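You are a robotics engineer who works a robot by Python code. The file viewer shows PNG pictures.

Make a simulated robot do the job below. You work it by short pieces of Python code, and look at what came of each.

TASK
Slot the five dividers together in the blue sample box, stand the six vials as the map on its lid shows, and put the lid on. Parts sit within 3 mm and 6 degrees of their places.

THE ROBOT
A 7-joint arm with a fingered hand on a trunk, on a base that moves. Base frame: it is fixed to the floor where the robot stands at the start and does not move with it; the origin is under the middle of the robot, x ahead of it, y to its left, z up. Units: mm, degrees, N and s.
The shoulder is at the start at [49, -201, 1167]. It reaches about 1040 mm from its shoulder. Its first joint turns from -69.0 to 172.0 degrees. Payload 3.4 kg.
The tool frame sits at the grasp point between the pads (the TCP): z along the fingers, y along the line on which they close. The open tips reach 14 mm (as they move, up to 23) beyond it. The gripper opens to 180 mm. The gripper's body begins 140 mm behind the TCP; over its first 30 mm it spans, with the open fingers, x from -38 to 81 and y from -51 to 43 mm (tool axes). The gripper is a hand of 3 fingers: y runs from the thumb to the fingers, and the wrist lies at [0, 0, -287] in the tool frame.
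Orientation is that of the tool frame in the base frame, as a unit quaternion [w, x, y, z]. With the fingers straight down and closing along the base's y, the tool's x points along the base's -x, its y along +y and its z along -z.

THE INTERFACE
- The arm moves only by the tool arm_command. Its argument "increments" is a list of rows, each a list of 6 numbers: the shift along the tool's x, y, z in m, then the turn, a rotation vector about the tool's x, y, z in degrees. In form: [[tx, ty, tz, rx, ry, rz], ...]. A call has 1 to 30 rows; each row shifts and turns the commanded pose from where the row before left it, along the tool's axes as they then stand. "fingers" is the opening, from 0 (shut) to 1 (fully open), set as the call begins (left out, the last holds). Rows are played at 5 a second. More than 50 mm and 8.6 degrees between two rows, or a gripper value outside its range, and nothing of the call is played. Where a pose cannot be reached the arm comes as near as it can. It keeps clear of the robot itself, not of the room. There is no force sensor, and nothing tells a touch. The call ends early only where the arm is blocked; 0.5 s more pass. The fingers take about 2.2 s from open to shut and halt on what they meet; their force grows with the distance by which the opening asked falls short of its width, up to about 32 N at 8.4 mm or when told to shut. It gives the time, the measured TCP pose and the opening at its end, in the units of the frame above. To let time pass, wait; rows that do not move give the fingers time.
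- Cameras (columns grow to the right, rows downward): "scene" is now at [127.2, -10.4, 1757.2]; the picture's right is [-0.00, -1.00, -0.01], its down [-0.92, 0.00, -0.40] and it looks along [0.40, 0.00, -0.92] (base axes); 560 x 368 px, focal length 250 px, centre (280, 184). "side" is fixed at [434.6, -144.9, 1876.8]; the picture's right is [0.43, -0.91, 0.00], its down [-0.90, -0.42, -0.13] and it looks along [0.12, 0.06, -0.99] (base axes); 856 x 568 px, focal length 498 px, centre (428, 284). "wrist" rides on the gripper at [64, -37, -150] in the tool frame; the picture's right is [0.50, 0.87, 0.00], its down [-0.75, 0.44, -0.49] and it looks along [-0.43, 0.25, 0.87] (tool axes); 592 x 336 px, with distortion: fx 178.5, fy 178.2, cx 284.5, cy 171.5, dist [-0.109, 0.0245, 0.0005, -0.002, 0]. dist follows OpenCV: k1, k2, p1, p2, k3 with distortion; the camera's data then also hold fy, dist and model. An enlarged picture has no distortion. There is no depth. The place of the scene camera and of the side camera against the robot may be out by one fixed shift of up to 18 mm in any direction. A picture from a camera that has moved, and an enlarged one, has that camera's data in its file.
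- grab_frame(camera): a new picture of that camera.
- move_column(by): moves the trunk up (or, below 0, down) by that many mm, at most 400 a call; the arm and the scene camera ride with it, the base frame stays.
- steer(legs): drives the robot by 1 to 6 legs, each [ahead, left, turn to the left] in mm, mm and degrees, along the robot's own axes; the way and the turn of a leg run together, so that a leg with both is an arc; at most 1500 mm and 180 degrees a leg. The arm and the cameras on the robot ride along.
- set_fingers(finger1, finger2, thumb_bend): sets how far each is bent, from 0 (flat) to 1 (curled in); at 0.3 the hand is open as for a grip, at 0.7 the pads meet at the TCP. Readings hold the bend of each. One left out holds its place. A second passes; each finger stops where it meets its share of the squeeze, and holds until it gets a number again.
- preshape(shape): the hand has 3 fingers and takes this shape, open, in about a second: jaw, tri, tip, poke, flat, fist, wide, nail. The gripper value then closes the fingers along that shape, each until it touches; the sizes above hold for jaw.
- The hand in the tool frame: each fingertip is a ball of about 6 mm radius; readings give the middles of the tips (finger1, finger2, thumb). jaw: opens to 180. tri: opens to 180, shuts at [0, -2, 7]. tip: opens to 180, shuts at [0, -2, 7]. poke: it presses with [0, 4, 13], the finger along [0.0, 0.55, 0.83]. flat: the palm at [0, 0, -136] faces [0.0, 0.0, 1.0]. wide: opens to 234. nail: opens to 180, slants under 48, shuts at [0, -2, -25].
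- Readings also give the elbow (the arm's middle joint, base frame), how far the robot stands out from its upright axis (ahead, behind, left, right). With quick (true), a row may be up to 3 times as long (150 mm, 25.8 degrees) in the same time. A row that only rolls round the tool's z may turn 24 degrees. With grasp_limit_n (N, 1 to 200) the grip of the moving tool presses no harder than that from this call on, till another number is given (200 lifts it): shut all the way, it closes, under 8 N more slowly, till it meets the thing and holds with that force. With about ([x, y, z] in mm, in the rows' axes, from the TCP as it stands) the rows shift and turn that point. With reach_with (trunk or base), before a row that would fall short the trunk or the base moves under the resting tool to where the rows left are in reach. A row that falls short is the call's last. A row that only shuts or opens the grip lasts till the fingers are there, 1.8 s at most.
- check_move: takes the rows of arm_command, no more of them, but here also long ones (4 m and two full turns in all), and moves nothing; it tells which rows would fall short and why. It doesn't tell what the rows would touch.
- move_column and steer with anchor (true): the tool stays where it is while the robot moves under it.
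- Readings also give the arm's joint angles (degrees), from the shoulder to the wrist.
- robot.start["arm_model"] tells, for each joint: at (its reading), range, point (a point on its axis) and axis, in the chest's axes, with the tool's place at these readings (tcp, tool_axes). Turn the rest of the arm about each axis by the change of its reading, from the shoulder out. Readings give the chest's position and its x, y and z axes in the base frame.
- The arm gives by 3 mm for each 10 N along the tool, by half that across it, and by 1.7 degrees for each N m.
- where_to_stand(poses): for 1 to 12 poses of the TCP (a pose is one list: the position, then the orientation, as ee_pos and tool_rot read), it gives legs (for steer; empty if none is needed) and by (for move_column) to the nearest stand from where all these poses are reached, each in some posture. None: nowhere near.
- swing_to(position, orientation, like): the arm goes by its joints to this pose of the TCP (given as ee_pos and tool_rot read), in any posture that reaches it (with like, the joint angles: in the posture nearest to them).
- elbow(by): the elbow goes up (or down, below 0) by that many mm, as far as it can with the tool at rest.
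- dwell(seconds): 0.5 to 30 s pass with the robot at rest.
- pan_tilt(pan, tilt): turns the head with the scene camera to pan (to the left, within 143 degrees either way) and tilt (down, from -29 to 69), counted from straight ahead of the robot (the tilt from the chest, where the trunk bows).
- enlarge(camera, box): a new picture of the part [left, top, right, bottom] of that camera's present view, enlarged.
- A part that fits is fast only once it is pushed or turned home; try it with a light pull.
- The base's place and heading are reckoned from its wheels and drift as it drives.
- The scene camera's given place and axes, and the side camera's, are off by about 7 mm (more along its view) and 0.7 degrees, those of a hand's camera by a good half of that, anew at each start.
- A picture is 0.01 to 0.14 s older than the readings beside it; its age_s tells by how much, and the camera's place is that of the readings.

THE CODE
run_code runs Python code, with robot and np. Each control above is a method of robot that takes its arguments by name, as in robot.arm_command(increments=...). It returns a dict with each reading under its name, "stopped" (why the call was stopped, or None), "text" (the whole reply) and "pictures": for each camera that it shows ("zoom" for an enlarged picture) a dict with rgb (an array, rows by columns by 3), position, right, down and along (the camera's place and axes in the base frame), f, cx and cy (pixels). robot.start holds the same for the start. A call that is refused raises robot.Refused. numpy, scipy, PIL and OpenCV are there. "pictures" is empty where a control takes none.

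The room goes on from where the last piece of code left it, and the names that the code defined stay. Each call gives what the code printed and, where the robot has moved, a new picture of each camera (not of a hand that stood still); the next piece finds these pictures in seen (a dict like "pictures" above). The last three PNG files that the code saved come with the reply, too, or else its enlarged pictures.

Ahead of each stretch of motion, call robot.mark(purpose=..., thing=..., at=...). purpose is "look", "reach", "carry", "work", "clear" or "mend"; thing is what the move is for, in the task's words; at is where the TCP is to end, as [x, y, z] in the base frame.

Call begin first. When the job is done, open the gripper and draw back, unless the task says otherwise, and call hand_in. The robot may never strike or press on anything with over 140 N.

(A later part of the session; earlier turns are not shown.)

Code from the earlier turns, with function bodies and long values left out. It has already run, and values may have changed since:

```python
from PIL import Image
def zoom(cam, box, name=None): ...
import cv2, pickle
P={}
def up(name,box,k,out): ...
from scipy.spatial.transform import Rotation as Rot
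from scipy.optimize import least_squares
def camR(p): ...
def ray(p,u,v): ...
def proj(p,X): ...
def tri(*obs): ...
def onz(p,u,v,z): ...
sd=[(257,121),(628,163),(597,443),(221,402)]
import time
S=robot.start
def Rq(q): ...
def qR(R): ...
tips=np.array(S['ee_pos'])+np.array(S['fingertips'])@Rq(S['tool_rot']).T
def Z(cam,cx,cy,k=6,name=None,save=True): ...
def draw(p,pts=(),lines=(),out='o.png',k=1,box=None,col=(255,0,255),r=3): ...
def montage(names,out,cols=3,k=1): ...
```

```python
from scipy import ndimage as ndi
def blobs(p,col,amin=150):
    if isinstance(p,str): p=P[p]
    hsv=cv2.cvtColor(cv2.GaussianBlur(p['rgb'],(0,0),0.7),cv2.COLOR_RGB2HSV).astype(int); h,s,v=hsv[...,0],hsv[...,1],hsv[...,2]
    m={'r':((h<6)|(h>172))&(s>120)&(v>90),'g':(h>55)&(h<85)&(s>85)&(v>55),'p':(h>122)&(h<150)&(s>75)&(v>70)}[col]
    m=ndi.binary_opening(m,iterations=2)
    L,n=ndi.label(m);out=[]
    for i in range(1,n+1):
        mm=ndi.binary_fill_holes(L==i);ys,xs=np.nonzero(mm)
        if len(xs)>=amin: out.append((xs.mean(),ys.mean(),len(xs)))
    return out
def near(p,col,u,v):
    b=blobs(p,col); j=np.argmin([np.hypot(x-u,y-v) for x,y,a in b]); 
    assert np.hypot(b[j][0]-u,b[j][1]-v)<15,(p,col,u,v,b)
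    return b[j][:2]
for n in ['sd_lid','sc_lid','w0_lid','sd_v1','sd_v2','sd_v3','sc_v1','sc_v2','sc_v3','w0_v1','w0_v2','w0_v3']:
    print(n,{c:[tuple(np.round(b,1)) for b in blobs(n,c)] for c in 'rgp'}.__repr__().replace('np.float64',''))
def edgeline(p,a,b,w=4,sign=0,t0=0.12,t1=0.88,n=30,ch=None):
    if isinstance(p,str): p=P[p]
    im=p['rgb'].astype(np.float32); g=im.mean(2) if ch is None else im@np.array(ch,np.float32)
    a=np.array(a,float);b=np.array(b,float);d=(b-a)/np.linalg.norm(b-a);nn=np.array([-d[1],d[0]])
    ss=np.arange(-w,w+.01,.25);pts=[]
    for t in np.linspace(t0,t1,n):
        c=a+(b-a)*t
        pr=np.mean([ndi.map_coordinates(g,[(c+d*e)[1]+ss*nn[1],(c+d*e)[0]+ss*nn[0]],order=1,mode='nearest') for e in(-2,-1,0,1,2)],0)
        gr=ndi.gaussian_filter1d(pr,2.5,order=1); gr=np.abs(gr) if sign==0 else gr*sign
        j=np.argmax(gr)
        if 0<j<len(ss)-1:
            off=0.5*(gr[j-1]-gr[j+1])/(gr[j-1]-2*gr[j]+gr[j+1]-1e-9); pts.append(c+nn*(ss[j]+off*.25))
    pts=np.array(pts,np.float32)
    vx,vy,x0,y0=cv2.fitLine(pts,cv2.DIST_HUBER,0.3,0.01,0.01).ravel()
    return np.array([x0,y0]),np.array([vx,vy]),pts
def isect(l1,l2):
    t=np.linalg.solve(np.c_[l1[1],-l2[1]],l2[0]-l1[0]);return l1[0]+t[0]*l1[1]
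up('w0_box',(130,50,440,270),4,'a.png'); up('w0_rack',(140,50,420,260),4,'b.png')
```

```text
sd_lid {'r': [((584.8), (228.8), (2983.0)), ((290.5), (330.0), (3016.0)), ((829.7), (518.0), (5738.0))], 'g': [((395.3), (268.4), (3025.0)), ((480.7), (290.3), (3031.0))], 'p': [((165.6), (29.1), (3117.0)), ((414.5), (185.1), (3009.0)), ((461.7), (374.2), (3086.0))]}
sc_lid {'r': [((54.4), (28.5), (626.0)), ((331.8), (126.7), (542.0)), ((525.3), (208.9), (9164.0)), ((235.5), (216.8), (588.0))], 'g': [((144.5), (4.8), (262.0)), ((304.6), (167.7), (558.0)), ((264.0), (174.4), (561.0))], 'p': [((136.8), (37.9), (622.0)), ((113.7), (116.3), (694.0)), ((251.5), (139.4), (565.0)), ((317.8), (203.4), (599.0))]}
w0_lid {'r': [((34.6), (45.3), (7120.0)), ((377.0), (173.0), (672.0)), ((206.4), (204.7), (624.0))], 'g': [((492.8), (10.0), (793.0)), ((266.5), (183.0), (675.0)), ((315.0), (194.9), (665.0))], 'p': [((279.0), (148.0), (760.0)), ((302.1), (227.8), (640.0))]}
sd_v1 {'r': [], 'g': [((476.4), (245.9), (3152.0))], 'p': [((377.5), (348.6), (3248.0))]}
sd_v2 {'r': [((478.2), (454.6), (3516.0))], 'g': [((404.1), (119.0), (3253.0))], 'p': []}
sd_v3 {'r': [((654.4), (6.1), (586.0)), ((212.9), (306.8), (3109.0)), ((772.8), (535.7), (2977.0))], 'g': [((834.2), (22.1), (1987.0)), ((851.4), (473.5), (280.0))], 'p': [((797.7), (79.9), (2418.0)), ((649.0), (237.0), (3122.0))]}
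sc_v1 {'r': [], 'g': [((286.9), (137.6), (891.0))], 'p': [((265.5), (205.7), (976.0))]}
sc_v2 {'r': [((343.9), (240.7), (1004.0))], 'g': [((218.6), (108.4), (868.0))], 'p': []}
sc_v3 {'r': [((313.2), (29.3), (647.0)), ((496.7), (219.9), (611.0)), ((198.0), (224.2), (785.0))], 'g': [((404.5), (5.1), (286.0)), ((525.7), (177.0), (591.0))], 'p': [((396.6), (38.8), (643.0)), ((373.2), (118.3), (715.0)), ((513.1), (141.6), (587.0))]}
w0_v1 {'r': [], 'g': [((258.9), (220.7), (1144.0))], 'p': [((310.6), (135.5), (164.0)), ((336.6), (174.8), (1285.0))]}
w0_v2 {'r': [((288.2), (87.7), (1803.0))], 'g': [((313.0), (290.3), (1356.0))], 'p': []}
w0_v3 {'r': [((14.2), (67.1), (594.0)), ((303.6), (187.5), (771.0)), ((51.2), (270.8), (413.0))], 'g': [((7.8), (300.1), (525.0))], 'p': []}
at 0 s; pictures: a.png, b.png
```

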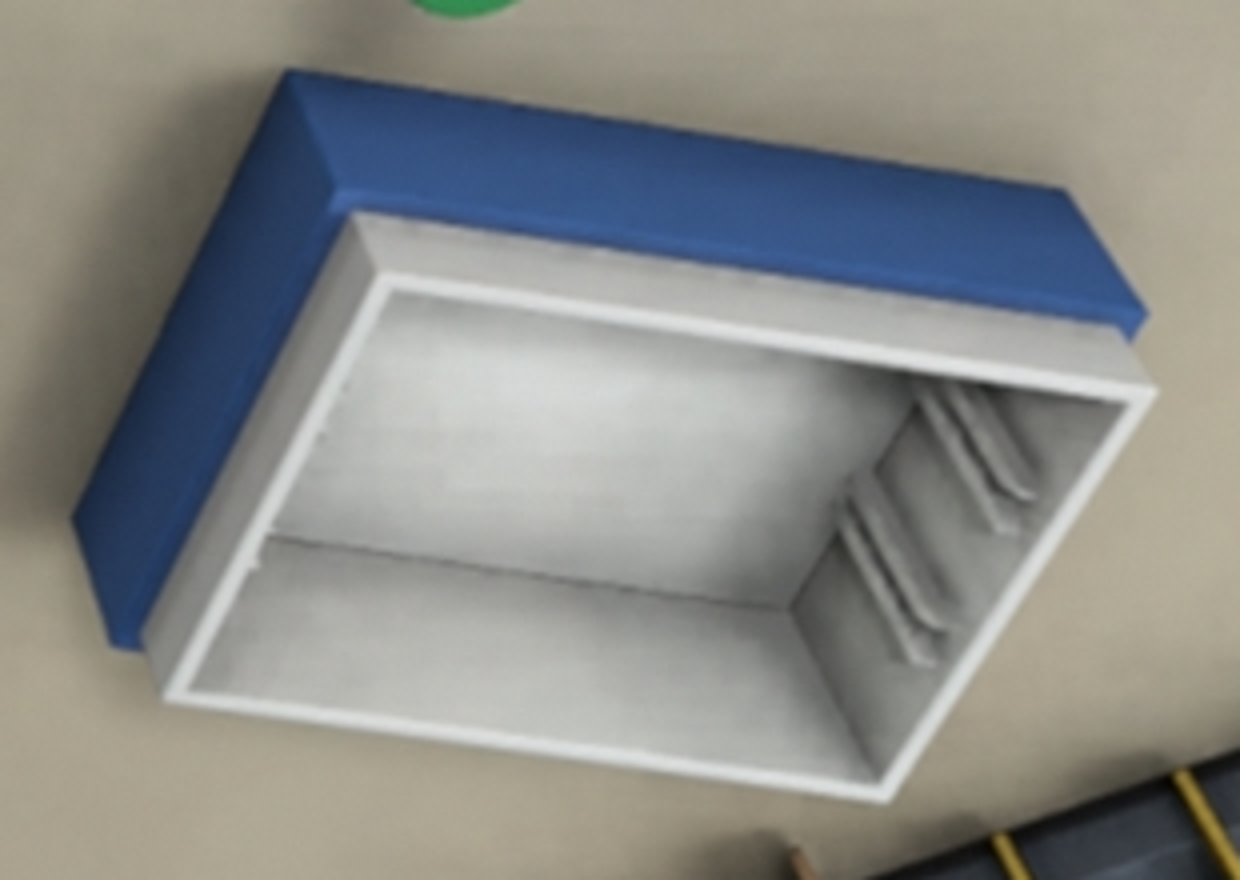

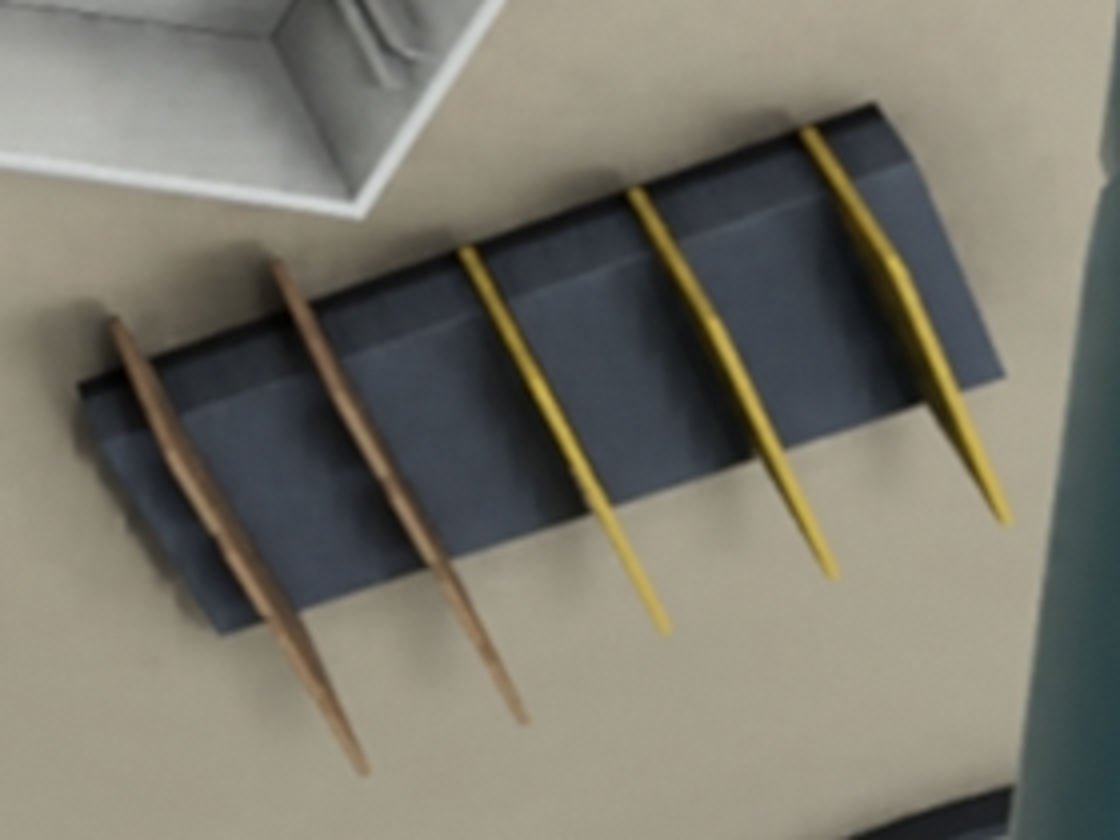

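```python
def fromup(x,y,x0,y0,k): return (x0+(x+.5)/k-.5, y0+(y+.5)/k-.5)
OBS=[]  # (picture, point, u, v, sigma)
def add(pic,pt,uv,s=0.6): OBS.append((pic,pt,float(uv[0]),float(uv[1]),s))
dots={'dR1':('r',(584.8,228.8),(331.8,126.7),(206.4,204.7)),'dR2':('r',(290.5,330),(235.5,216.8),(377,173)),
'dG1':('g',(395.3,268.4),(264,174.4),(315,194.9)),'dG2':('g',(480.7,290.3),(304.6,167.7),(266.5,183)),
'dP1':('p',(414.5,185.1),(251.5,139.4),(302.1,227.8)),'dP2':('p',(461.7,374.2),(317.8,203.4),(279,148))}
for k,(c,a,b,w) in dots.items():
    add('sd_lid',k,near('sd_lid',c,*a),.4);add('sc_lid',k,near('sc_lid',c,*b),.3);add('w0_lid',k,near('w0_lid',c,*w),.3)
for k,l in {'vG1':[('sd_v1',476.4,245.9),('sc_v1',286.9,137.6),('w0_v1',258.9,220.7)],'vP1':[('sd_v1',377.5,348.6),('sc_v1',265.5,205.7),('w0_v1',336.6,174.8)],
 'vR2':[('sd_v2',478.2,454.6),('sc_v2',343.9,240.7),('w0_v2',288.2,87.7)],'vG2':[('sd_v2',404.1,119),('sc_v2',218.6,108.4),('w0_v2',313,290.3)],
 'vR1':[('sd_v3',212.9,306.8),('sc_v3',198,224.2),('w0_v3',303.6,187.5)],'vP2':[('sd_v3',649,237),('sc_v3',373.2,118.3)]}.items():
    for pic,u,v in l: add(pic,k,(u,v),.7)
for k,a,b,w in zip(['bA','bB','bC','bD'],sd,[(101,316),(820,101),(1020,588),(277,822)],[(888,803),(163,700),(380,271),(1158,387)]):
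    add('sd_box',k,a,1.2);add('sc_box',k,fromup(*b,140,50,4),.8);add('w0_box',k,fromup(*w,130,50,4),.8)
def kind(n): return 'side' if n.startswith('sd') else 'scene' if n.startswith('sc') else 'wrist'
CAL={'shift':np.zeros(3),'side':np.zeros(6),'scene':np.zeros(6),'wrist':np.zeros(6)}
def corr(p,kd,C=None):
    C=C or CAL
    if isinstance(p,str): p=P[p]
    R=camR(p); u,_,vt=np.linalg.svd(R); R=u@vt
    c=C[kd]; q=dict(p)
    q['position']=np.array(p['position'],float)+R.T@c[:3]+(C['shift'] if kd!='wrist' else 0)
    R2=Rot.from_rotvec(np.radians(c[3:])).as_matrix()@R
    q['right'],q['down'],q['along']=R2
    return q
def cp(n): return corr(n,kind(n))
def BA(groups):
    pts=sorted({o[1] for o in OBS}); X0=[tri(*[(cp(o[0]),o[2],o[3]) for o in OBS if o[1]==k])[0] for k in pts]
    x0=np.r_[CAL['shift'],CAL['side'],CAL['scene'],CAL['wrist'],np.ravel(X0)]
    def un(x): return {'shift':x[:3],'side':x[3:9],'scene':x[9:15],'wrist':x[15:21]},dict(zip(pts,x[21:].reshape(-1,3)))
    def f(x):
        C,X=un(x);cs={n:corr(n,kind(n),C) for n in {o[0] for o in OBS}}
        r=[(proj(cs[n],X[k])[0]-[u,v])/s for n,k,u,v,s in OBS]
        r+= [C['shift']/9,C['side']/[4,4,7,.45,.45,.45],C['scene']/[4,4,7,.45,.45,.45],C['wrist']/[2.2,2.2,3.5,.27,.27,.27]]
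        for g in groups:
            z=np.array([X[k][2] for k in g]);r.append((z-z.mean())/0.15)
        return np.concatenate(r)
    s=least_squares(f,x0);C,X=un(s.x);cov=np.linalg.inv(s.jac.T@s.jac)
    print('cost',s.cost,len(s.fun)-len(x0));return C,X,np.sqrt(np.diag(cov))
groups=[list(dots),['vG1','vG2','vP1','vP2','vR1','vR2'],['bA','bB','bC','bD']]
C,X,sg=BA(groups);CAL.update(C);print(C);print(sg[:27])
for k in X: print(k,X[k])
print([np.linalg.norm(X[a]-X[b]) for a,b in [('bA','bB'),('bB','bC'),('bC','bD'),('bD','bA'),('dG1','dG2'),('dR1','dR2')]])
```

```text
cost 6.2076245559885415 62
{'shift': array([-6.6 ,  8.41, -3.29]), 'side': array([ 0.26,  2.76,  2.8 , -0.03, -0.03, -0.1 ]), 'scene': array([-3.02, -1.11, -0.55,  0.39,  0.03,  0.11]), 'wrist': array([-0.63,  0.18, -0.33,  0.18, -0.01,  0.03])}
[4.49 5.92 6.46 3.29 3.48 4.87 0.27 0.24 0.21 3.36 3.32 4.73 0.17 0.18 0.2  2.16 2.16 3.34 0.13 0.15 0.18 5.11 7.   6.84 5.43 5.66 6.84]
bA [555.85  73.02 898.69]
bB [594.97 -43.96 898.67]
bC [506.79 -74.1  898.66]
bD [467.06  42.7  898.66]
dG1 [ 687.72 -307.74  890.23]
dG2 [ 692.94 -336.2   890.22]
dP1 [ 716.26 -302.52  890.21]
dP2 [ 664.44 -341.38  890.2 ]
dR1 [ 726.58 -359.48  890.21]
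dR2 [ 654.08 -284.45  890.24]
vG1 [ 449.95 -108.88  904.66]
vG2 [ 509.23 -293.44  904.67]
vP1 [406.69 -94.08 904.65]
vP2 [ 725.54 -205.24  904.66]
vR1 [642.61 -83.84 904.65]
vR2 [ 422.34 -357.16  904.66]
[np.float64(123.35369067675778), np.float64(93.19700201943837), np.float64(123.37095125557671), np.float64(93.82258008525515), np.float64(28.93593641681151), np.float64(104.3344809914489)]
at 0 s; pictures: none, as the robot has not moved
```

```python
def T(*o): 
    X,r=tri(*[(cp(n),u,v) for n,(u,v) in o]);return X,r
cb=lambda x,y:('sc_box',fromup(x,y,140,50,4)); wb=lambda x,y:('w0_box',fromup(x,y,130,50,4))
cr=lambda x,y:('sc_rack',fromup(x,y,150,60,4)); wr=lambda x,y:('w0_rack',fromup(x,y,140,50,4))
print('box base C',T(cb(1032,703),wb(289,68),('sd_box',(608,466))))
print('box base D',T(cb(274,943),wb(1066,190),('sd_box',(227,424))))
print('box shoulder C',T(cb(1044,636),wb(336,190)))
print('box shoulder D',T(cb(268,877),wb(1150,314),('sd_box',(214,415))))
print('floor A',T(('sd_box',(276,152)),wb(792,608)))
# dividers top ends (left/far end, right/near end)
print('Y1 far',T(cr(54,632),('sd_rack',(180,291)),wr(1008,522)),'near',T(cr(495,862),wr(895,265)))
print('Y2 far',T(cr(164,481),('sd_rack',(259,236)),wr(835,576)),'near',T(cr(600,705),wr(712,322)))
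print('Y3 far',T(cr(272,333),('sd_rack',(337,182)),wr(668,632)))
print('Y bottom near',T(cr(520,941),wr(808,130),('sd_rack',(345,511))),T(cr(625,786),wr(635,190),('sd_rack',(421,458))),T(cr(725,637),wr(467,250),('sd_rack',(498,405))))
print('B1 far',T(cr(302,149),('sd_rack',(390,94)),wr(525,722)),'B2 far',T(cr(406,6),('sd_rack',(468,40)),wr(366,773)))
print('B bottom near',T(cr(899,526),wr(277,258),('sd_rack',(599,385))),T(cr(995,382),wr(113,320),('sd_rack',(675,332))))
print('rack top',T(cr(68,775),wr(1006,375),('sd_rack',(176,348))),T(cr(432,965),wr(912,160)), T(cr(443,997),wr(875,102),('sd_rack',(303,521))))
cl=lambda x,y:('sc_lid',fromup(x,y,130,60,3))
print('lid top',T(cl(128,197),('sd_lid',(279,87)),('w0_lid',(375,268))),T(cl(667,113),('sd_lid',(663,184)),('w0_lid',(163,219))))
print('lid top near',T(cl(810,482),('sd_lid',(599,477)),('w0_lid',(199,95))),T(cl(248,572),('w0_lid',(427,152))))
print('lid bottom',T(cl(218,638),('sd_lid',(191,388)),('w0_lid',(428,118))),T(cl(762,551),('sd_lid',(568,485)),('w0_lid',(211,60))))
up('sd_box',(200,100,660,480),3,'a.png');up('sd_rack',(160,20,700,540),2.5,'b.png')
```

```text
box base C (array([504.31, -78.42, 859.29]), [0.2, 0.2, 0.3])
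box base D (array([462.63,  44.93, 859.2 ]), [0.3, 0.2, 0.3])
box shoulder C (array([504.81, -78.57, 885.42]), [0.1, 0.1])
box shoulder D (array([462.74,  44.93, 886.38]), [0.3, 0.3, 0.1])
floor A (array([553.74,  70.17, 862.66]), [0.0, 0.0])
Y1 far (array([562.54, 244.78, 894.32]), [0.2, 0.3, 0.1]) near (array([521.5 , 169.97, 894.08]), [0.2, 0.2])
Y2 far (array([590.65, 229.56, 893.95]), [0.2, 0.3, 0.1]) near (array([549.86, 155.11, 892.89]), [0.0, 0.0])
Y3 far (array([618.41, 214.03, 894.46]), [0.4, 0.4, 0.2])
Y bottom near (array([521.34, 170.45, 864.56]), [0.7, 0.5, 0.4]) (array([549.17, 154.92, 864.73]), [0.4, 0.4, 0.1]) (array([576.99, 139.52, 864.82]), [0.6, 0.6, 0.3])
B1 far (array([653.77, 211.89, 894.15]), [0.2, 0.4, 0.1]) B2 far (array([681.85, 196.43, 894.34]), [0.3, 0.3, 0.2])
B bottom near (array([598.11, 111.42, 863.67]), [0.2, 0.1, 0.3]) (array([626.17,  95.86, 864.15]), [0.6, 0.6, 0.3])
rack top (array([547.32, 245.77, 872.33]), [0.2, 0.3, 0.3]) (array([513.47, 183.34, 871.85]), [0.3, 0.3]) (array([513.07, 183.46, 859.16]), [0.3, 0.4, 0.3])
lid top (array([ 727.75, -248.58,  889.66]), [0.7, 0.2, 0.9]) (array([ 751.7 , -377.24,  889.33]), [0.1, 0.2, 0.4])
lid top near (array([ 652.31, -395.57,  888.34]), [0.2, 0.4, 0.3]) (array([ 628.57, -266.4 ,  887.92]), [0.7, 0.7])
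lid bottom (array([ 628.46, -266.47,  859.62]), [0.3, 0.2, 0.2]) (array([ 652.34, -395.29,  858.29]), [0.3, 0.2, 0.1])
at 0 s; pictures: a.png, b.png
```

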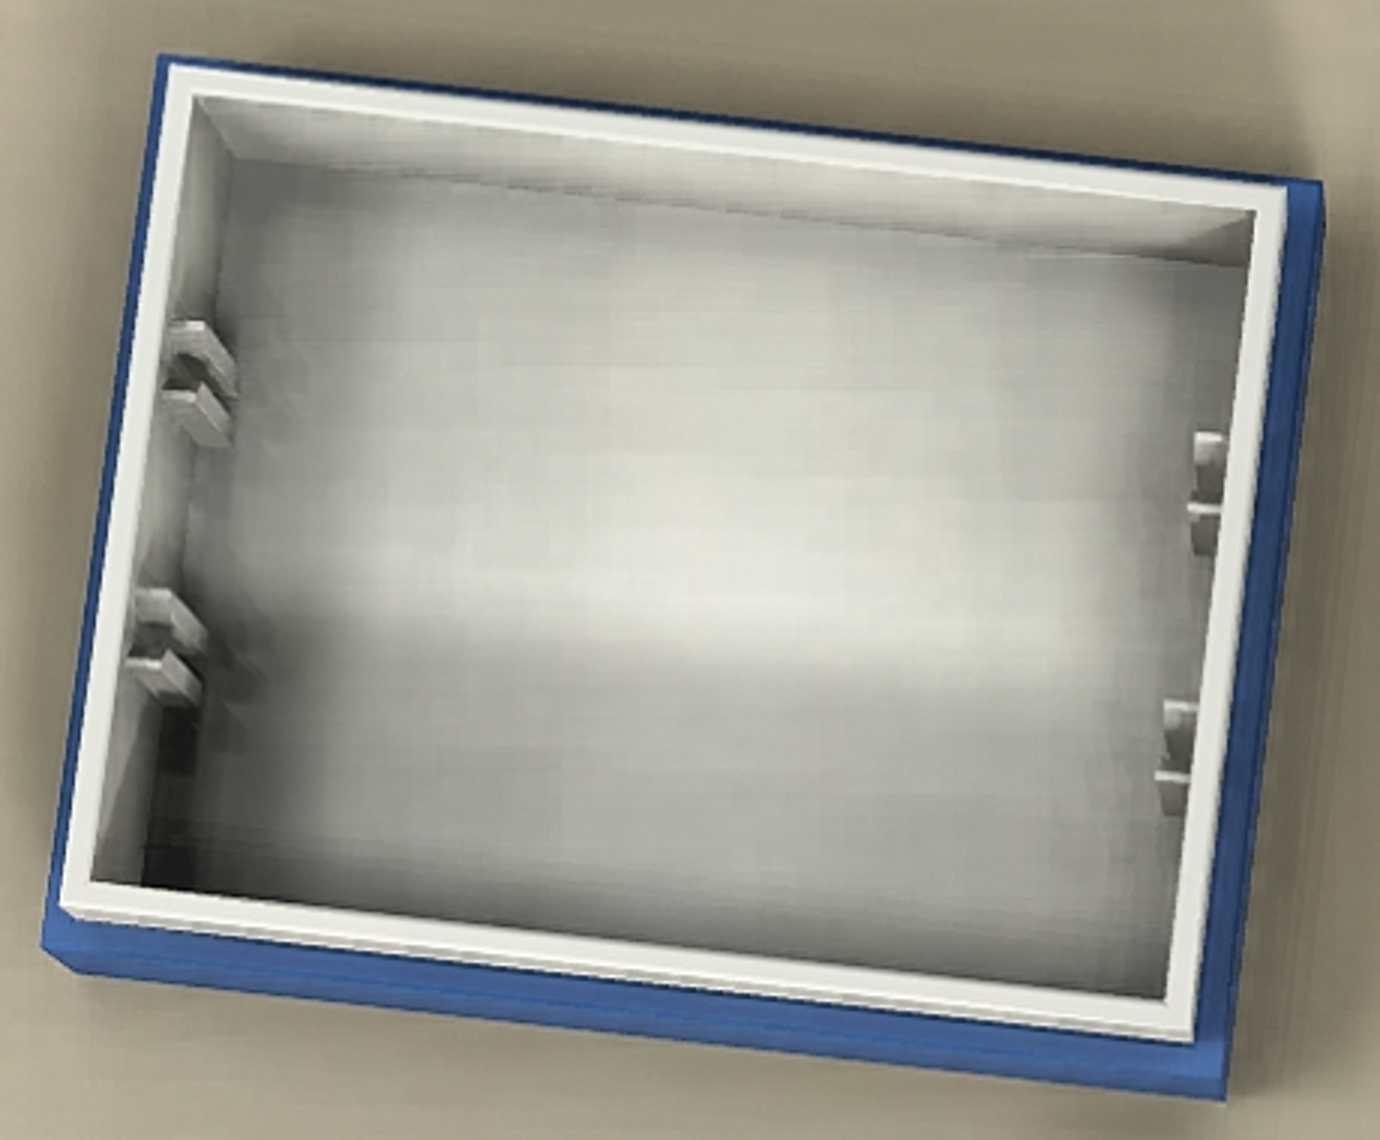

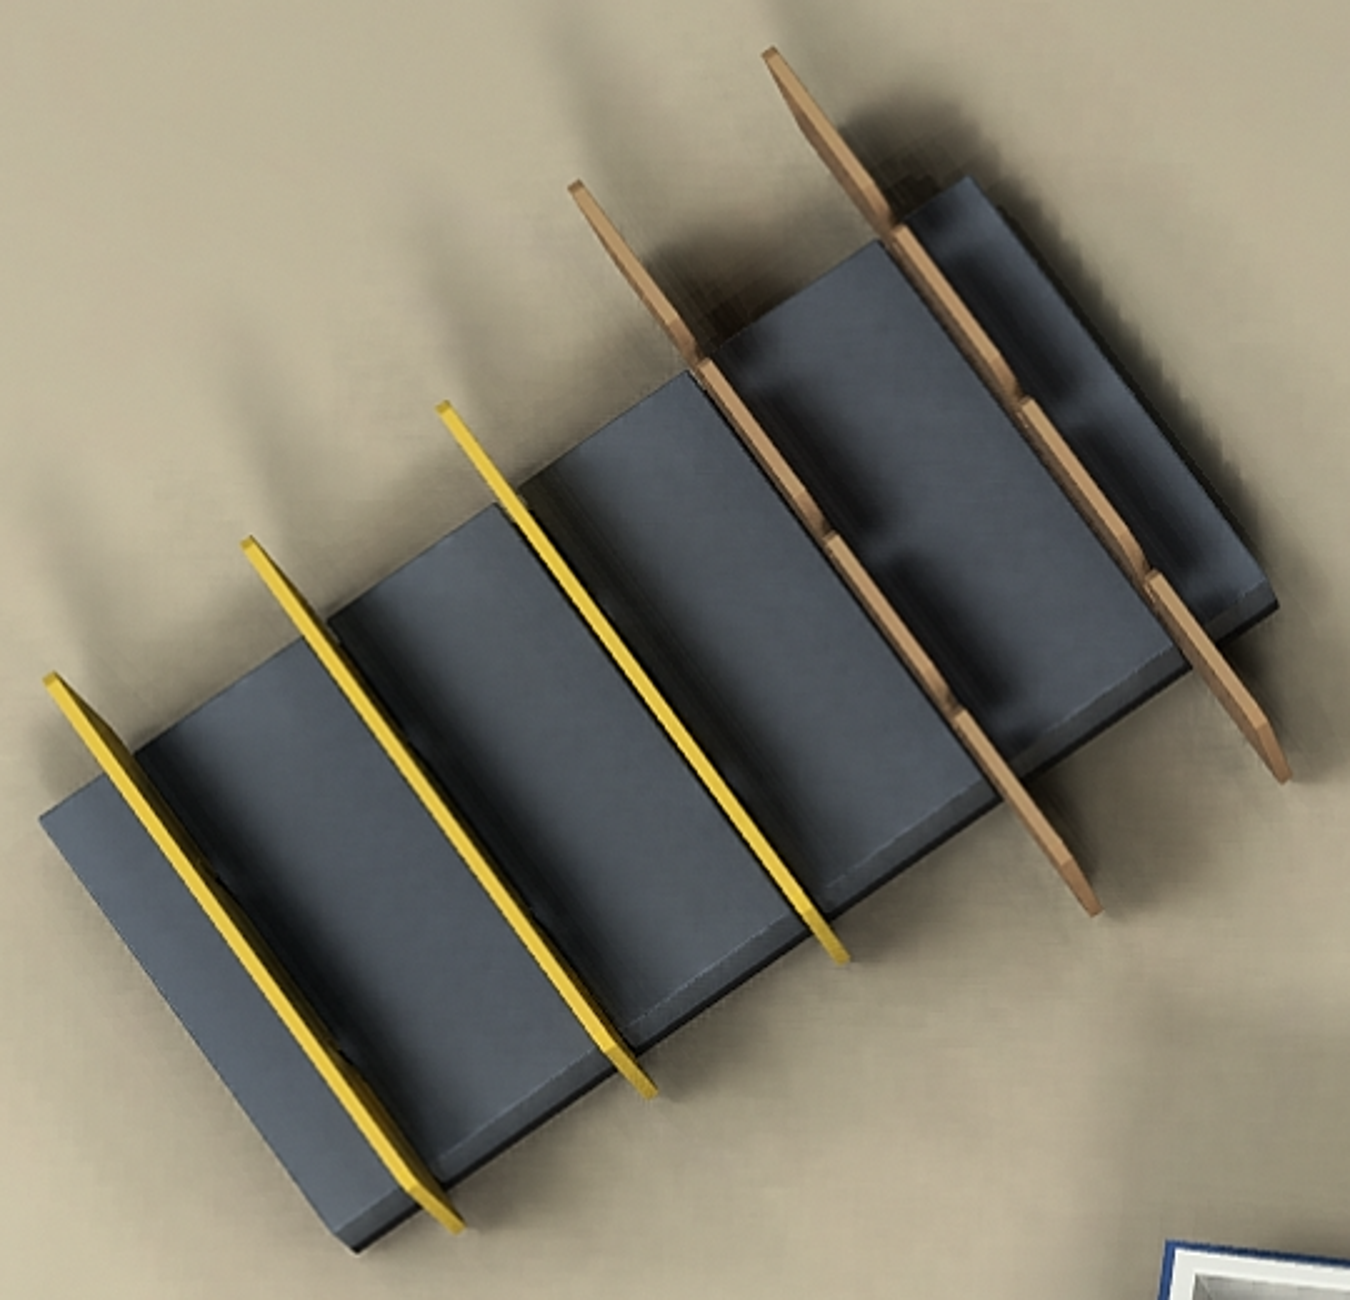

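```python
for i in range(3):
    u=proj(cp('t3'),tips[i])[0]
w=S['pictures']['wrist']
Z('wrist',392,104,6,'w0_f1',False);Z('wrist',283,243,6,'w0_f2',False);Z('wrist',176,104,6,'w0_f3',False)
Z('scene',425,176,6,'sc_f2',False);Z('scene',448,238,6,'sc_f1',False);Z('side',580,450,6,'sd_f2',False);Z('side',530,545,6,'sd_f1',False)
def ballcirc(p,c,r=6):
    d=c-p['position'];d/=np.linalg.norm(d);a=np.cross(d,[1,0,0]);a/=np.linalg.norm(a);b=np.cross(d,a)
    t=np.linspace(0,2*np.pi,25);return c+r*(np.outer(np.cos(t),a)+np.outer(np.sin(t),b))
ims=[]
for n in ['w0_f1','w0_f2','w0_f3','sc_f2','sc_f1','sd_f2']:
    p=cp(n);i=int(n[-1])-1;u=proj(p,tips[i])[0]
    H,W=p['rgb'].shape[:2];hw=140 if n[0]=='w' else 110
    l=int(np.clip(u[0]-hw,0,W-2*hw));t=int(np.clip(u[1]-hw,0,H-2*hw))
    draw(p,[tips[i]],[ballcirc(p,tips[i])],out='o.png',k=280/hw,box=(l,t,l+2*hw,t+2*hw));ims.append(cv2.resize(np.array(Image.open('o.png')),(560,560)))
Image.fromarray(np.vstack([np.hstack(ims[:3]),np.hstack(ims[3:])])).save('a.png')
import os;os.remove('o.png')
```

```text
at 0 s; pictures: a.png
```

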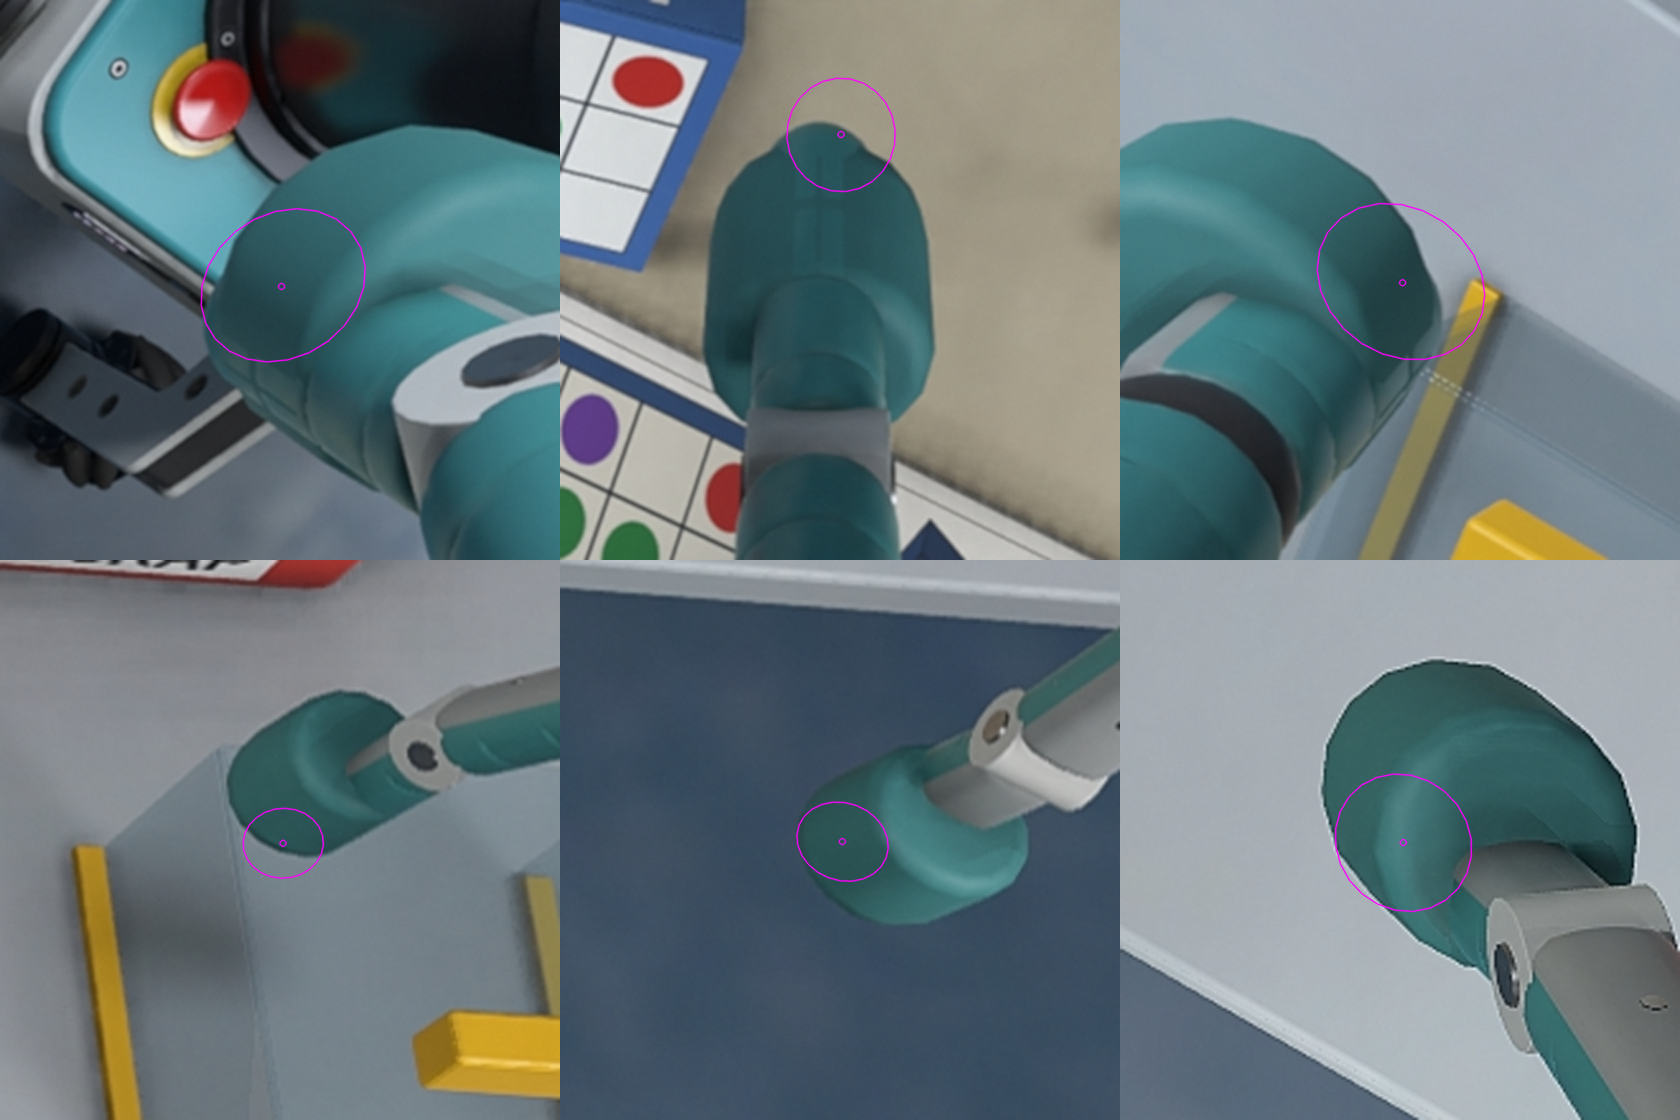

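```python
def Rdown(psi):
    a=np.radians(psi);x=np.array([np.cos(a),np.sin(a),0]);z=np.array([0,0,-1.]);return np.c_[x,np.cross(z,x),z]
def yaw(R): return np.degrees(np.arctan2(R[1,0],R[0,0]))%360
CMD=[np.array(S['ee_pos'],float),Rq(S['tool_rot'])]
LAST=[S]
def rows_from(poses,start=None):
    p,R=start or CMD;rows=[]
    for q,Q in poses:
        rows.append([*(R.T@(q-p)/1000),*np.degrees(Rot.from_matrix(R.T@Q).as_rotvec())]);p,R=q,Q
    return [[float(x) for x in r] for r in rows]
def chk(poses,start=None):
    return robot.check_move(increments=rows_from([(np.array(p,float),Rdown(a)) for p,a in poses],start))['text']
print(chk([((500,-100,1060),215),((654,146,960),241.3),((654,146,895),241.3),((654,146,960),241.3),((531,0,960),288.5),((531,0,895),288.5),((542,207,960),241.3),((542,207,895),241.3),((531,0,960),198.5),((531,0,895),198.5)]))
print(robot.where_to_stand(poses=[[*p,*qR(Rdown(a))] for p,a in [((654,146,895),241.3),((531,0,895),288.5),((542,207,895),241.3),((531,0,895),198.5),((690,-322,880),190),((725,-205,910),240),((422,-357,910),200),((406,-94,910),240)]])['text'])
```

```text
would fall short: row 2, 3, 4, 5, 6, 7, 8, 9, 10 (row 2: joint 1, 2 at its end (1 is at the shoulder); short by 269.0 mm and 24.0 degrees; another posture of the arm reaches the last pose; with reach_with the robot looks for a place from which the rows are in reach)
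fingertips at the last pose, as now bent (base frame): [[437.0, 21.0, 889.0], [595.0, 74.0, 889.0], [562.0, -89.0, 889.0]]
legs: [[75.0, 75.0, 0.0]]
by: 0.0
at 0 s; pictures: scene, wrist, side
```

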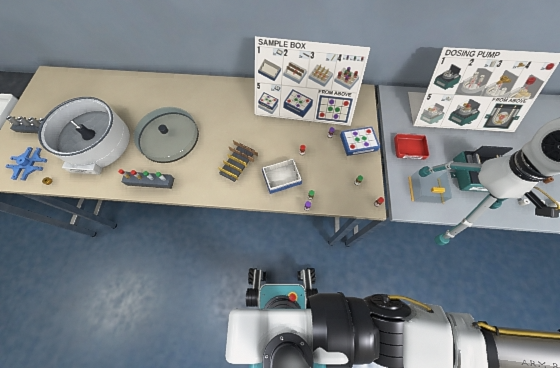

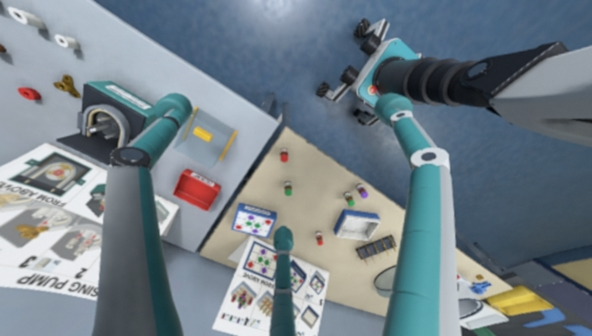

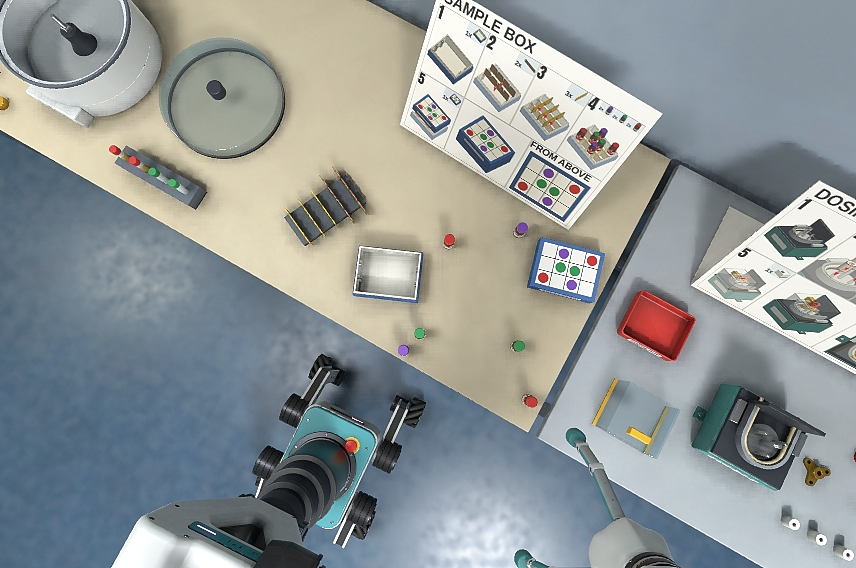

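```python
AM=S['arm_model']
q0=np.array(AM['at']);AX=np.array(AM['axis']);AX/=np.linalg.norm(AX,axis=1)[:,None];PT=np.array(AM['point']);LIM=np.array(AM['range'])
def orth(R):
    u,_,vt=np.linalg.svd(np.array(R,float));return u@vt
def fk(q,ch=None,pts=False):
    cpos,cR=ch or (np.array(S['chest position']),orth(np.array(S['chest axes']).T))
    R=np.eye(3);t=np.zeros(3);J=[]
    for i in range(7):
        J.append(cpos+cR@(R@PT[i]+t))
        Ri=Rot.from_rotvec(AX[i]*np.radians(q[i]-q0[i])).as_matrix();t=t+R@(PT[i]-Ri@PT[i]);R=R@Ri
    p=cpos+cR@(R@np.array(AM['tcp'])+t);Q=cR@R@orth(np.array(AM['tool_axes']).T)
    return (p,Q,np.array(J)) if pts else (p,Q)
print(fk(q0,pts=True))
def ik(p,Q,qs,ch=None,w=0.02):
    def f(q):
        a,A=fk(q,ch);return np.r_[a-p,300*Rot.from_matrix(A.T@Q).as_rotvec(),w*(q-qs)]
    s=least_squares(f,np.clip(qs,LIM[:,0]+.1,LIM[:,1]-.1),bounds=(LIM[:,0],LIM[:,1]));return s.x,np.linalg.norm(s.fun[:6])
def follow(wps,q,ch=None,n=8,start=None):
    p,a=start or (CMD[0],yaw(CMD[1]))
    for P2,a2 in wps:
        P2=np.array(P2,float)
        for t in np.linspace(0,1,n+1)[1:]: q,e=ik(p+(P2-p)*t,Rdown(a+(a2-a)*t),q,ch)
        p,a=P2,a2;print(P2,a2,q.round(0),round(e,1),'elbow',fk(q,ch,True)[2][3].round(0))
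    return q
follow([((500,-100,1060),215),((654,146,960),241.3),((654,146,895),241.3),((531,0,895),288.5),((542,207,895),241.3),((531,0,895),198.5)],q0)
for wp in [[((500,-100,1060),215)],[((531,0,960),215)],[((531,0,960),288)],[((600,80,960),241)],[((654,146,960),241)],[((542,207,960),241)]]:
    print(wp,chk(wp).split('\n')[0])
```

```text
(array([ 316.11, -410.99, 1166.39]), array([[-1., -0.,  0.],
       [-0.,  1., -0.],
       [-0., -0., -1.]]), array([[  48.33, -126.79, 1168.04],
       [  48.27, -201.7 , 1168.01],
       [  31.72, -308.83, 1207.69],
       [  21.14, -557.47, 1315.68],
       [ 125.63, -549.19, 1370.11],
       [ 316.18, -409.57, 1453.56],
       [ 316.13, -409.85, 1398.61]]))
[ 500. -100. 1060.] 215 [-38. 147.  52.  98. -54.  79. 103.] 0.0 elbow [ 296. -390. 1397.]
[654. 146. 960.] 241.3 [-66. 147.  73.  92. -72.  61.  84.] 179.9 elbow [ 373. -385. 1267.]
[654. 146. 895.] 241.3 [-66. 147.  67.  94. -72.  54.  84.] 187.3 elbow [ 374. -387. 1264.]
[531.   0. 895.] 288.5 [-66. 147.  68. 100. -76.  70.  43.] 50.0 elbow [ 374. -386. 1264.]
[542. 207. 895.] 241.3 [-66. 147.  70. 106. -74.  53.  96.] 198.9 elbow [ 373. -386. 1265.]
[531.   0. 895.] 198.5 [-66. 147.  68. 100. -76.  70. 133.] 50.1 elbow [ 374. -386. 1264.]
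[((500, -100, 1060), 215)] every row is in reach
[((531, 0, 960), 215)] would fall short: row 1 (row 1: joint 1, 2 at its end (1 is at the shoulder); short by 67.0 mm and 4.0 degrees; another posture of the arm reaches the last pose; with reach_with the robot looks for a place from which the rows are in reach)
[((531, 0, 960), 288)] would fall short: row 1 (row 1: joint 1, 2 at its end (1 is at the shoulder); short by 66.0 mm and 13.0 degrees; another posture of the arm reaches the last pose; with reach_with the robot looks for a place from which the rows are in reach)
[((600, 80, 960), 241)] would fall short: row 1 (row 1: joint 1, 2 at its end (1 is at the shoulder); short by 176.0 mm and 18.0 degrees; another posture of the arm reaches the last pose; with reach_with the robot looks for a place from which the rows are in reach)
[((654, 146, 960), 241)] would fall short: row 1 (row 1: joint 1, 2 at its end (1 is at the shoulder); short by 264.0 mm and 24.0 degrees; another posture of the arm reaches the last pose; with reach_with the robot looks for a place from which the rows are in reach)
[((542, 207, 960), 241)] would fall short: row 1 (row 1: joint 2 at its end (1 is at the shoulder); short by 280.0 mm and 25.0 degrees; another posture of the arm reaches the last pose; with reach_with the robot looks for a place from which the rows are in reach)
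at 0 s; pictures: scene, wrist, side
```

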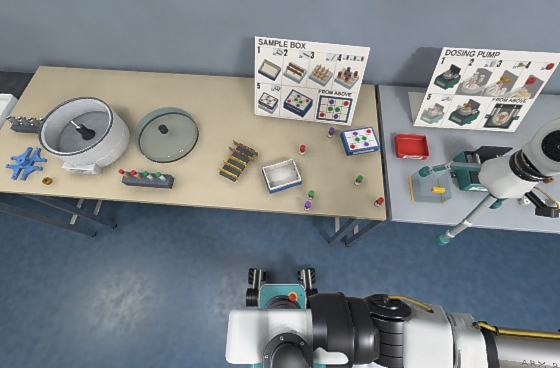

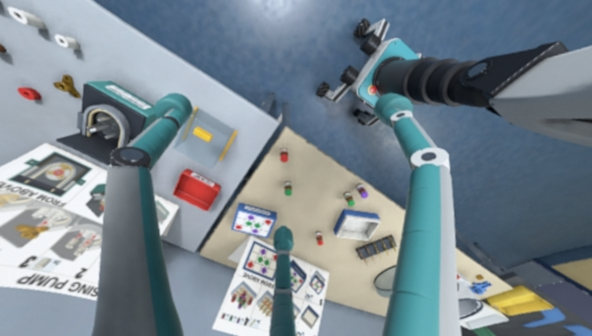

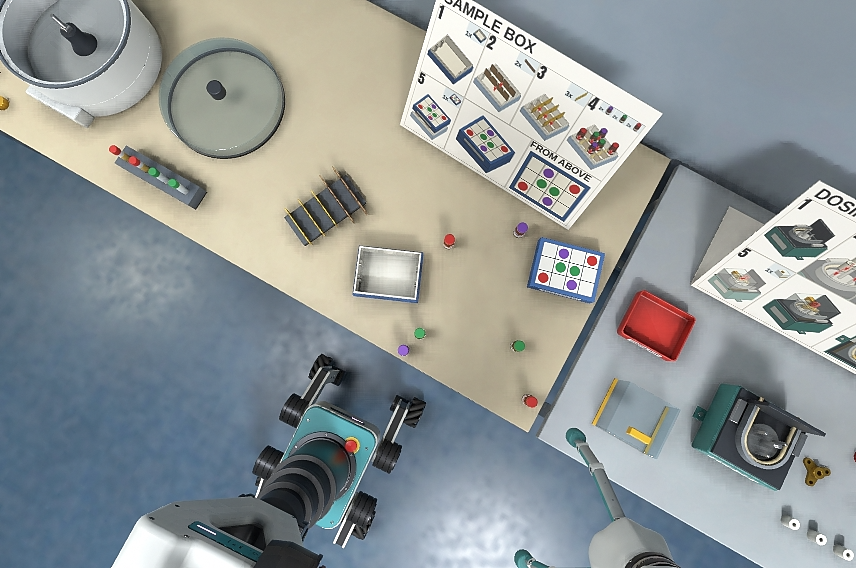

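```python
KP={'B2':((654,146,895),241.3),'B2h':((654,146,980),241.3),'Y1':((542,207,895),241.3),'Y1h':((542,207,980),241.3),'boxB':((531,0,895),288.5),'boxY':((531,0,895),198.5),'lid':((690,-322,880),190),'lidh':((690,-322,980),190),'P2':((725,-205,910),240),'R2':((422,-357,910),200),'P1':((406,-94,910),240)}
for k,(p,a) in KP.items():
    r=robot.where_to_stand(poses=[[*p,*qR(Rdown(a))]]);print(k,r['legs'],r['by'])
ch0=(np.array(S['chest position']),orth(np.array(S['chest axes']).T))
def best(p,a,ch,qs):
    mid=LIM.mean(1);hw=(LIM[:,1]-LIM[:,0])/2
    def f(q):
        x,A=fk(q,ch);return np.r_[x-p,300*Rot.from_matrix(A.T@Rdown(a)).as_rotvec(),2*((q-mid)/hw)**3]
    s=least_squares(f,qs,bounds=(LIM[:,0],LIM[:,1]));return s.x,np.linalg.norm(s.fun[:6])
for d in [(0,0,0),(75,75,0),(60,200,0),(60,200,60)]:
    ch=(ch0[0]+d,ch0[1]);print('stand',d)
    for k,(p,a) in KP.items():
        q,e=best(np.array(p),a,ch,np.array([90,30,-80,70,-80,90,60.]));print('  ',k,q.round(0),round(e,1),fk(q,ch,True)[2][3].round(0))
```

```text
B2 [[75.0, 75.0, 0.0]] 0.0
B2h [[75.0, 75.0, 0.0]] 0.0
Y1 [[75.0, 0.0, 0.0]] 0.0
Y1h [[75.0, 0.0, 0.0]] 0.0
boxB [] 0.0
boxY [] 0.0
lid [[75.0, 0.0, 0.0]] 0.0
lidh [[75.0, 0.0, 0.0]] 0.0
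P2 [[75.0, 0.0, 0.0]] 0.0
R2 [] 0.0
P1 [] 0.0
stand (0, 0, 0)
   B2 [100.  -6. -98.  39. -81.  88.  74.] 0.0 [ 427. -129. 1191.]
   B2h [ 107.   -7. -100.   36.  -74.   93.   72.] 0.0 [ 419. -122. 1241.]
   Y1 [ 103.   -6. -100.   60.  -78.   84.   94.] 0.0 [ 425. -129. 1210.]
   Y1h [ 112.   -7. -101.   58.  -70.   88.   92.] 0.0 [ 413. -126. 1269.]
   boxB [ 106.   24. -102.   90.  -81.   82.   45.] 0.0 [ 407. -332. 1226.]
   boxY [ 107.   24. -104.   90.  -79.   81.  135.] 0.0 [ 406. -331. 1233.]
   lid [ 99.  43. -98.  56. -84.  87.  94.] 0.0 [ 353. -438. 1184.]
   lidh [ 110.   41. -103.   54.  -79.   94.   92.] 0.0 [ 351. -431. 1239.]
   P2 [ 102.   28. -100.   48.  -81.   89.   49.] 0.0 [ 401. -355. 1201.]
   R2 [ 96.  81. -86. 113. -88.  94. 103.] 0.0 [ 142. -576. 1171.]
   P1 [ 109.   43. -101.  119.  -82.   83.  104.] 0.0 [ 342. -443. 1233.]
stand (75, 75, 0)
   B2 [ 104.   12. -102.   73.  -79.   83.   88.] 0.0 [ 503. -175. 1219.]
   B2h [ 113.   11. -103.   71.  -71.   87.   86.] 0.0 [ 491. -172. 1276.]
   Y1 [ 107.    7. -102.   87.  -78.   80.  107.] 0.0 [ 503. -144. 1237.]
   Y1h [ 116.    7. -102.   86.  -69.   83.  104.] 0.0 [ 486. -144. 1299.]
   boxB [ 107.   39. -102.  109.  -83.   83.   51.] 0.0 [ 439. -342. 1223.]
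   boxY [ 108.   38. -104.  109.  -83.   82.  141.] 0.0 [ 438. -341. 1231.]
   lid [100.  58. -97.  72. -87.  88.  93.] 0.0 [ 353. -437. 1181.]
   lidh [ 113.   57. -102.   70.  -82.   95.   92.] 0.0 [ 352. -431. 1231.]
   P2 [ 104.   45. -100.   70.  -83.   88.   54.] 0.0 [ 413. -379. 1206.]
   R2 [ 23. 113. -30. 119. -75.  70.  86.] 0.0 [ 108. -486. 1308.]
   P1 [108.  60. -98. 134. -84.  87. 104.] 0.0 [ 339. -444. 1210.]
stand (60, 200, 0)
   B2 [ 104.   28. -102.   80.  -81.   84.   80.] 0.0 [ 461. -152. 1216.]
   B2h [ 113.   27. -104.   79.  -73.   88.   78.] 0.0 [ 451. -148. 1271.]
   Y1 [ 107.   25. -103.   99.  -81.   81.  100.] 0.0 [ 464. -137. 1233.]
   Y1h [ 117.   25. -103.   97.  -72.   84.   98.] 0.0 [ 448. -137. 1292.]
   boxB [104.  56. -99. 110. -86.  87.  35.] 0.0 [ 346. -304. 1201.]
   boxY [ 105.   56. -100.  110.  -86.   86.  125.] 0.0 [ 346. -304. 1202.]
   lid [ 98.  59. -95.  53. -87.  88.  73.] 0.0 [ 333. -315. 1175.]
   lidh [ 111.   57. -101.   50.  -85.   97.   72.] 0.0 [ 336. -309. 1224.]
   P2 [103.  51. -99.  57. -84.  90.  36.] 0.0 [ 376. -279. 1196.]
   R2 [ 26. 114. -40. 101. -70.  70.  65.] 0.0 [  82. -361. 1307.]
   P1 [ 94.  82. -84. 130. -87.  94.  78.] 0.0 [ 192. -379. 1170.]
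stand (60, 200, 60)
   B2 [  98.   28. -101.   80.  -86.   81.   81.] 0.0 [ 464. -151. 1236.]
   B2h [ 107.   27. -103.   80.  -79.   85.   80.] 0.0 [ 458. -151. 1293.]
   Y1 [ 100.   25. -102.   98.  -88.   79.  101.] 0.0 [ 470. -136. 1248.]
   Y1h [ 110.   25. -103.   99.  -78.   82.  100.] 0.0 [ 460. -138. 1311.]
   boxB [ 96.  56. -97. 110. -92.  83.  35.] 0.0 [ 349. -304. 1226.]
   boxY [ 96.  56. -97. 110. -92.  83. 125.] 0.0 [ 349. -304. 1225.]
   lid [ 90.  59. -92.  52. -88.  84.  73.] 0.0 [ 335. -313. 1206.]
   lidh [103.  59. -97.  52. -86.  92.  73.] 0.0 [ 333. -314. 1254.]
   P2 [ 95.  51. -96.  57. -87.  85.  36.] 0.0 [ 377. -279. 1225.]
   R2 [ 22. 111. -42. 100. -73.  64.  66.] 0.0 [  98. -369. 1347.]
   P1 [ 81.  82. -80. 130. -94.  88.  77.] 0.0 [ 191. -379. 1213.]
at 0 s; pictures: scene, wrist, side
```

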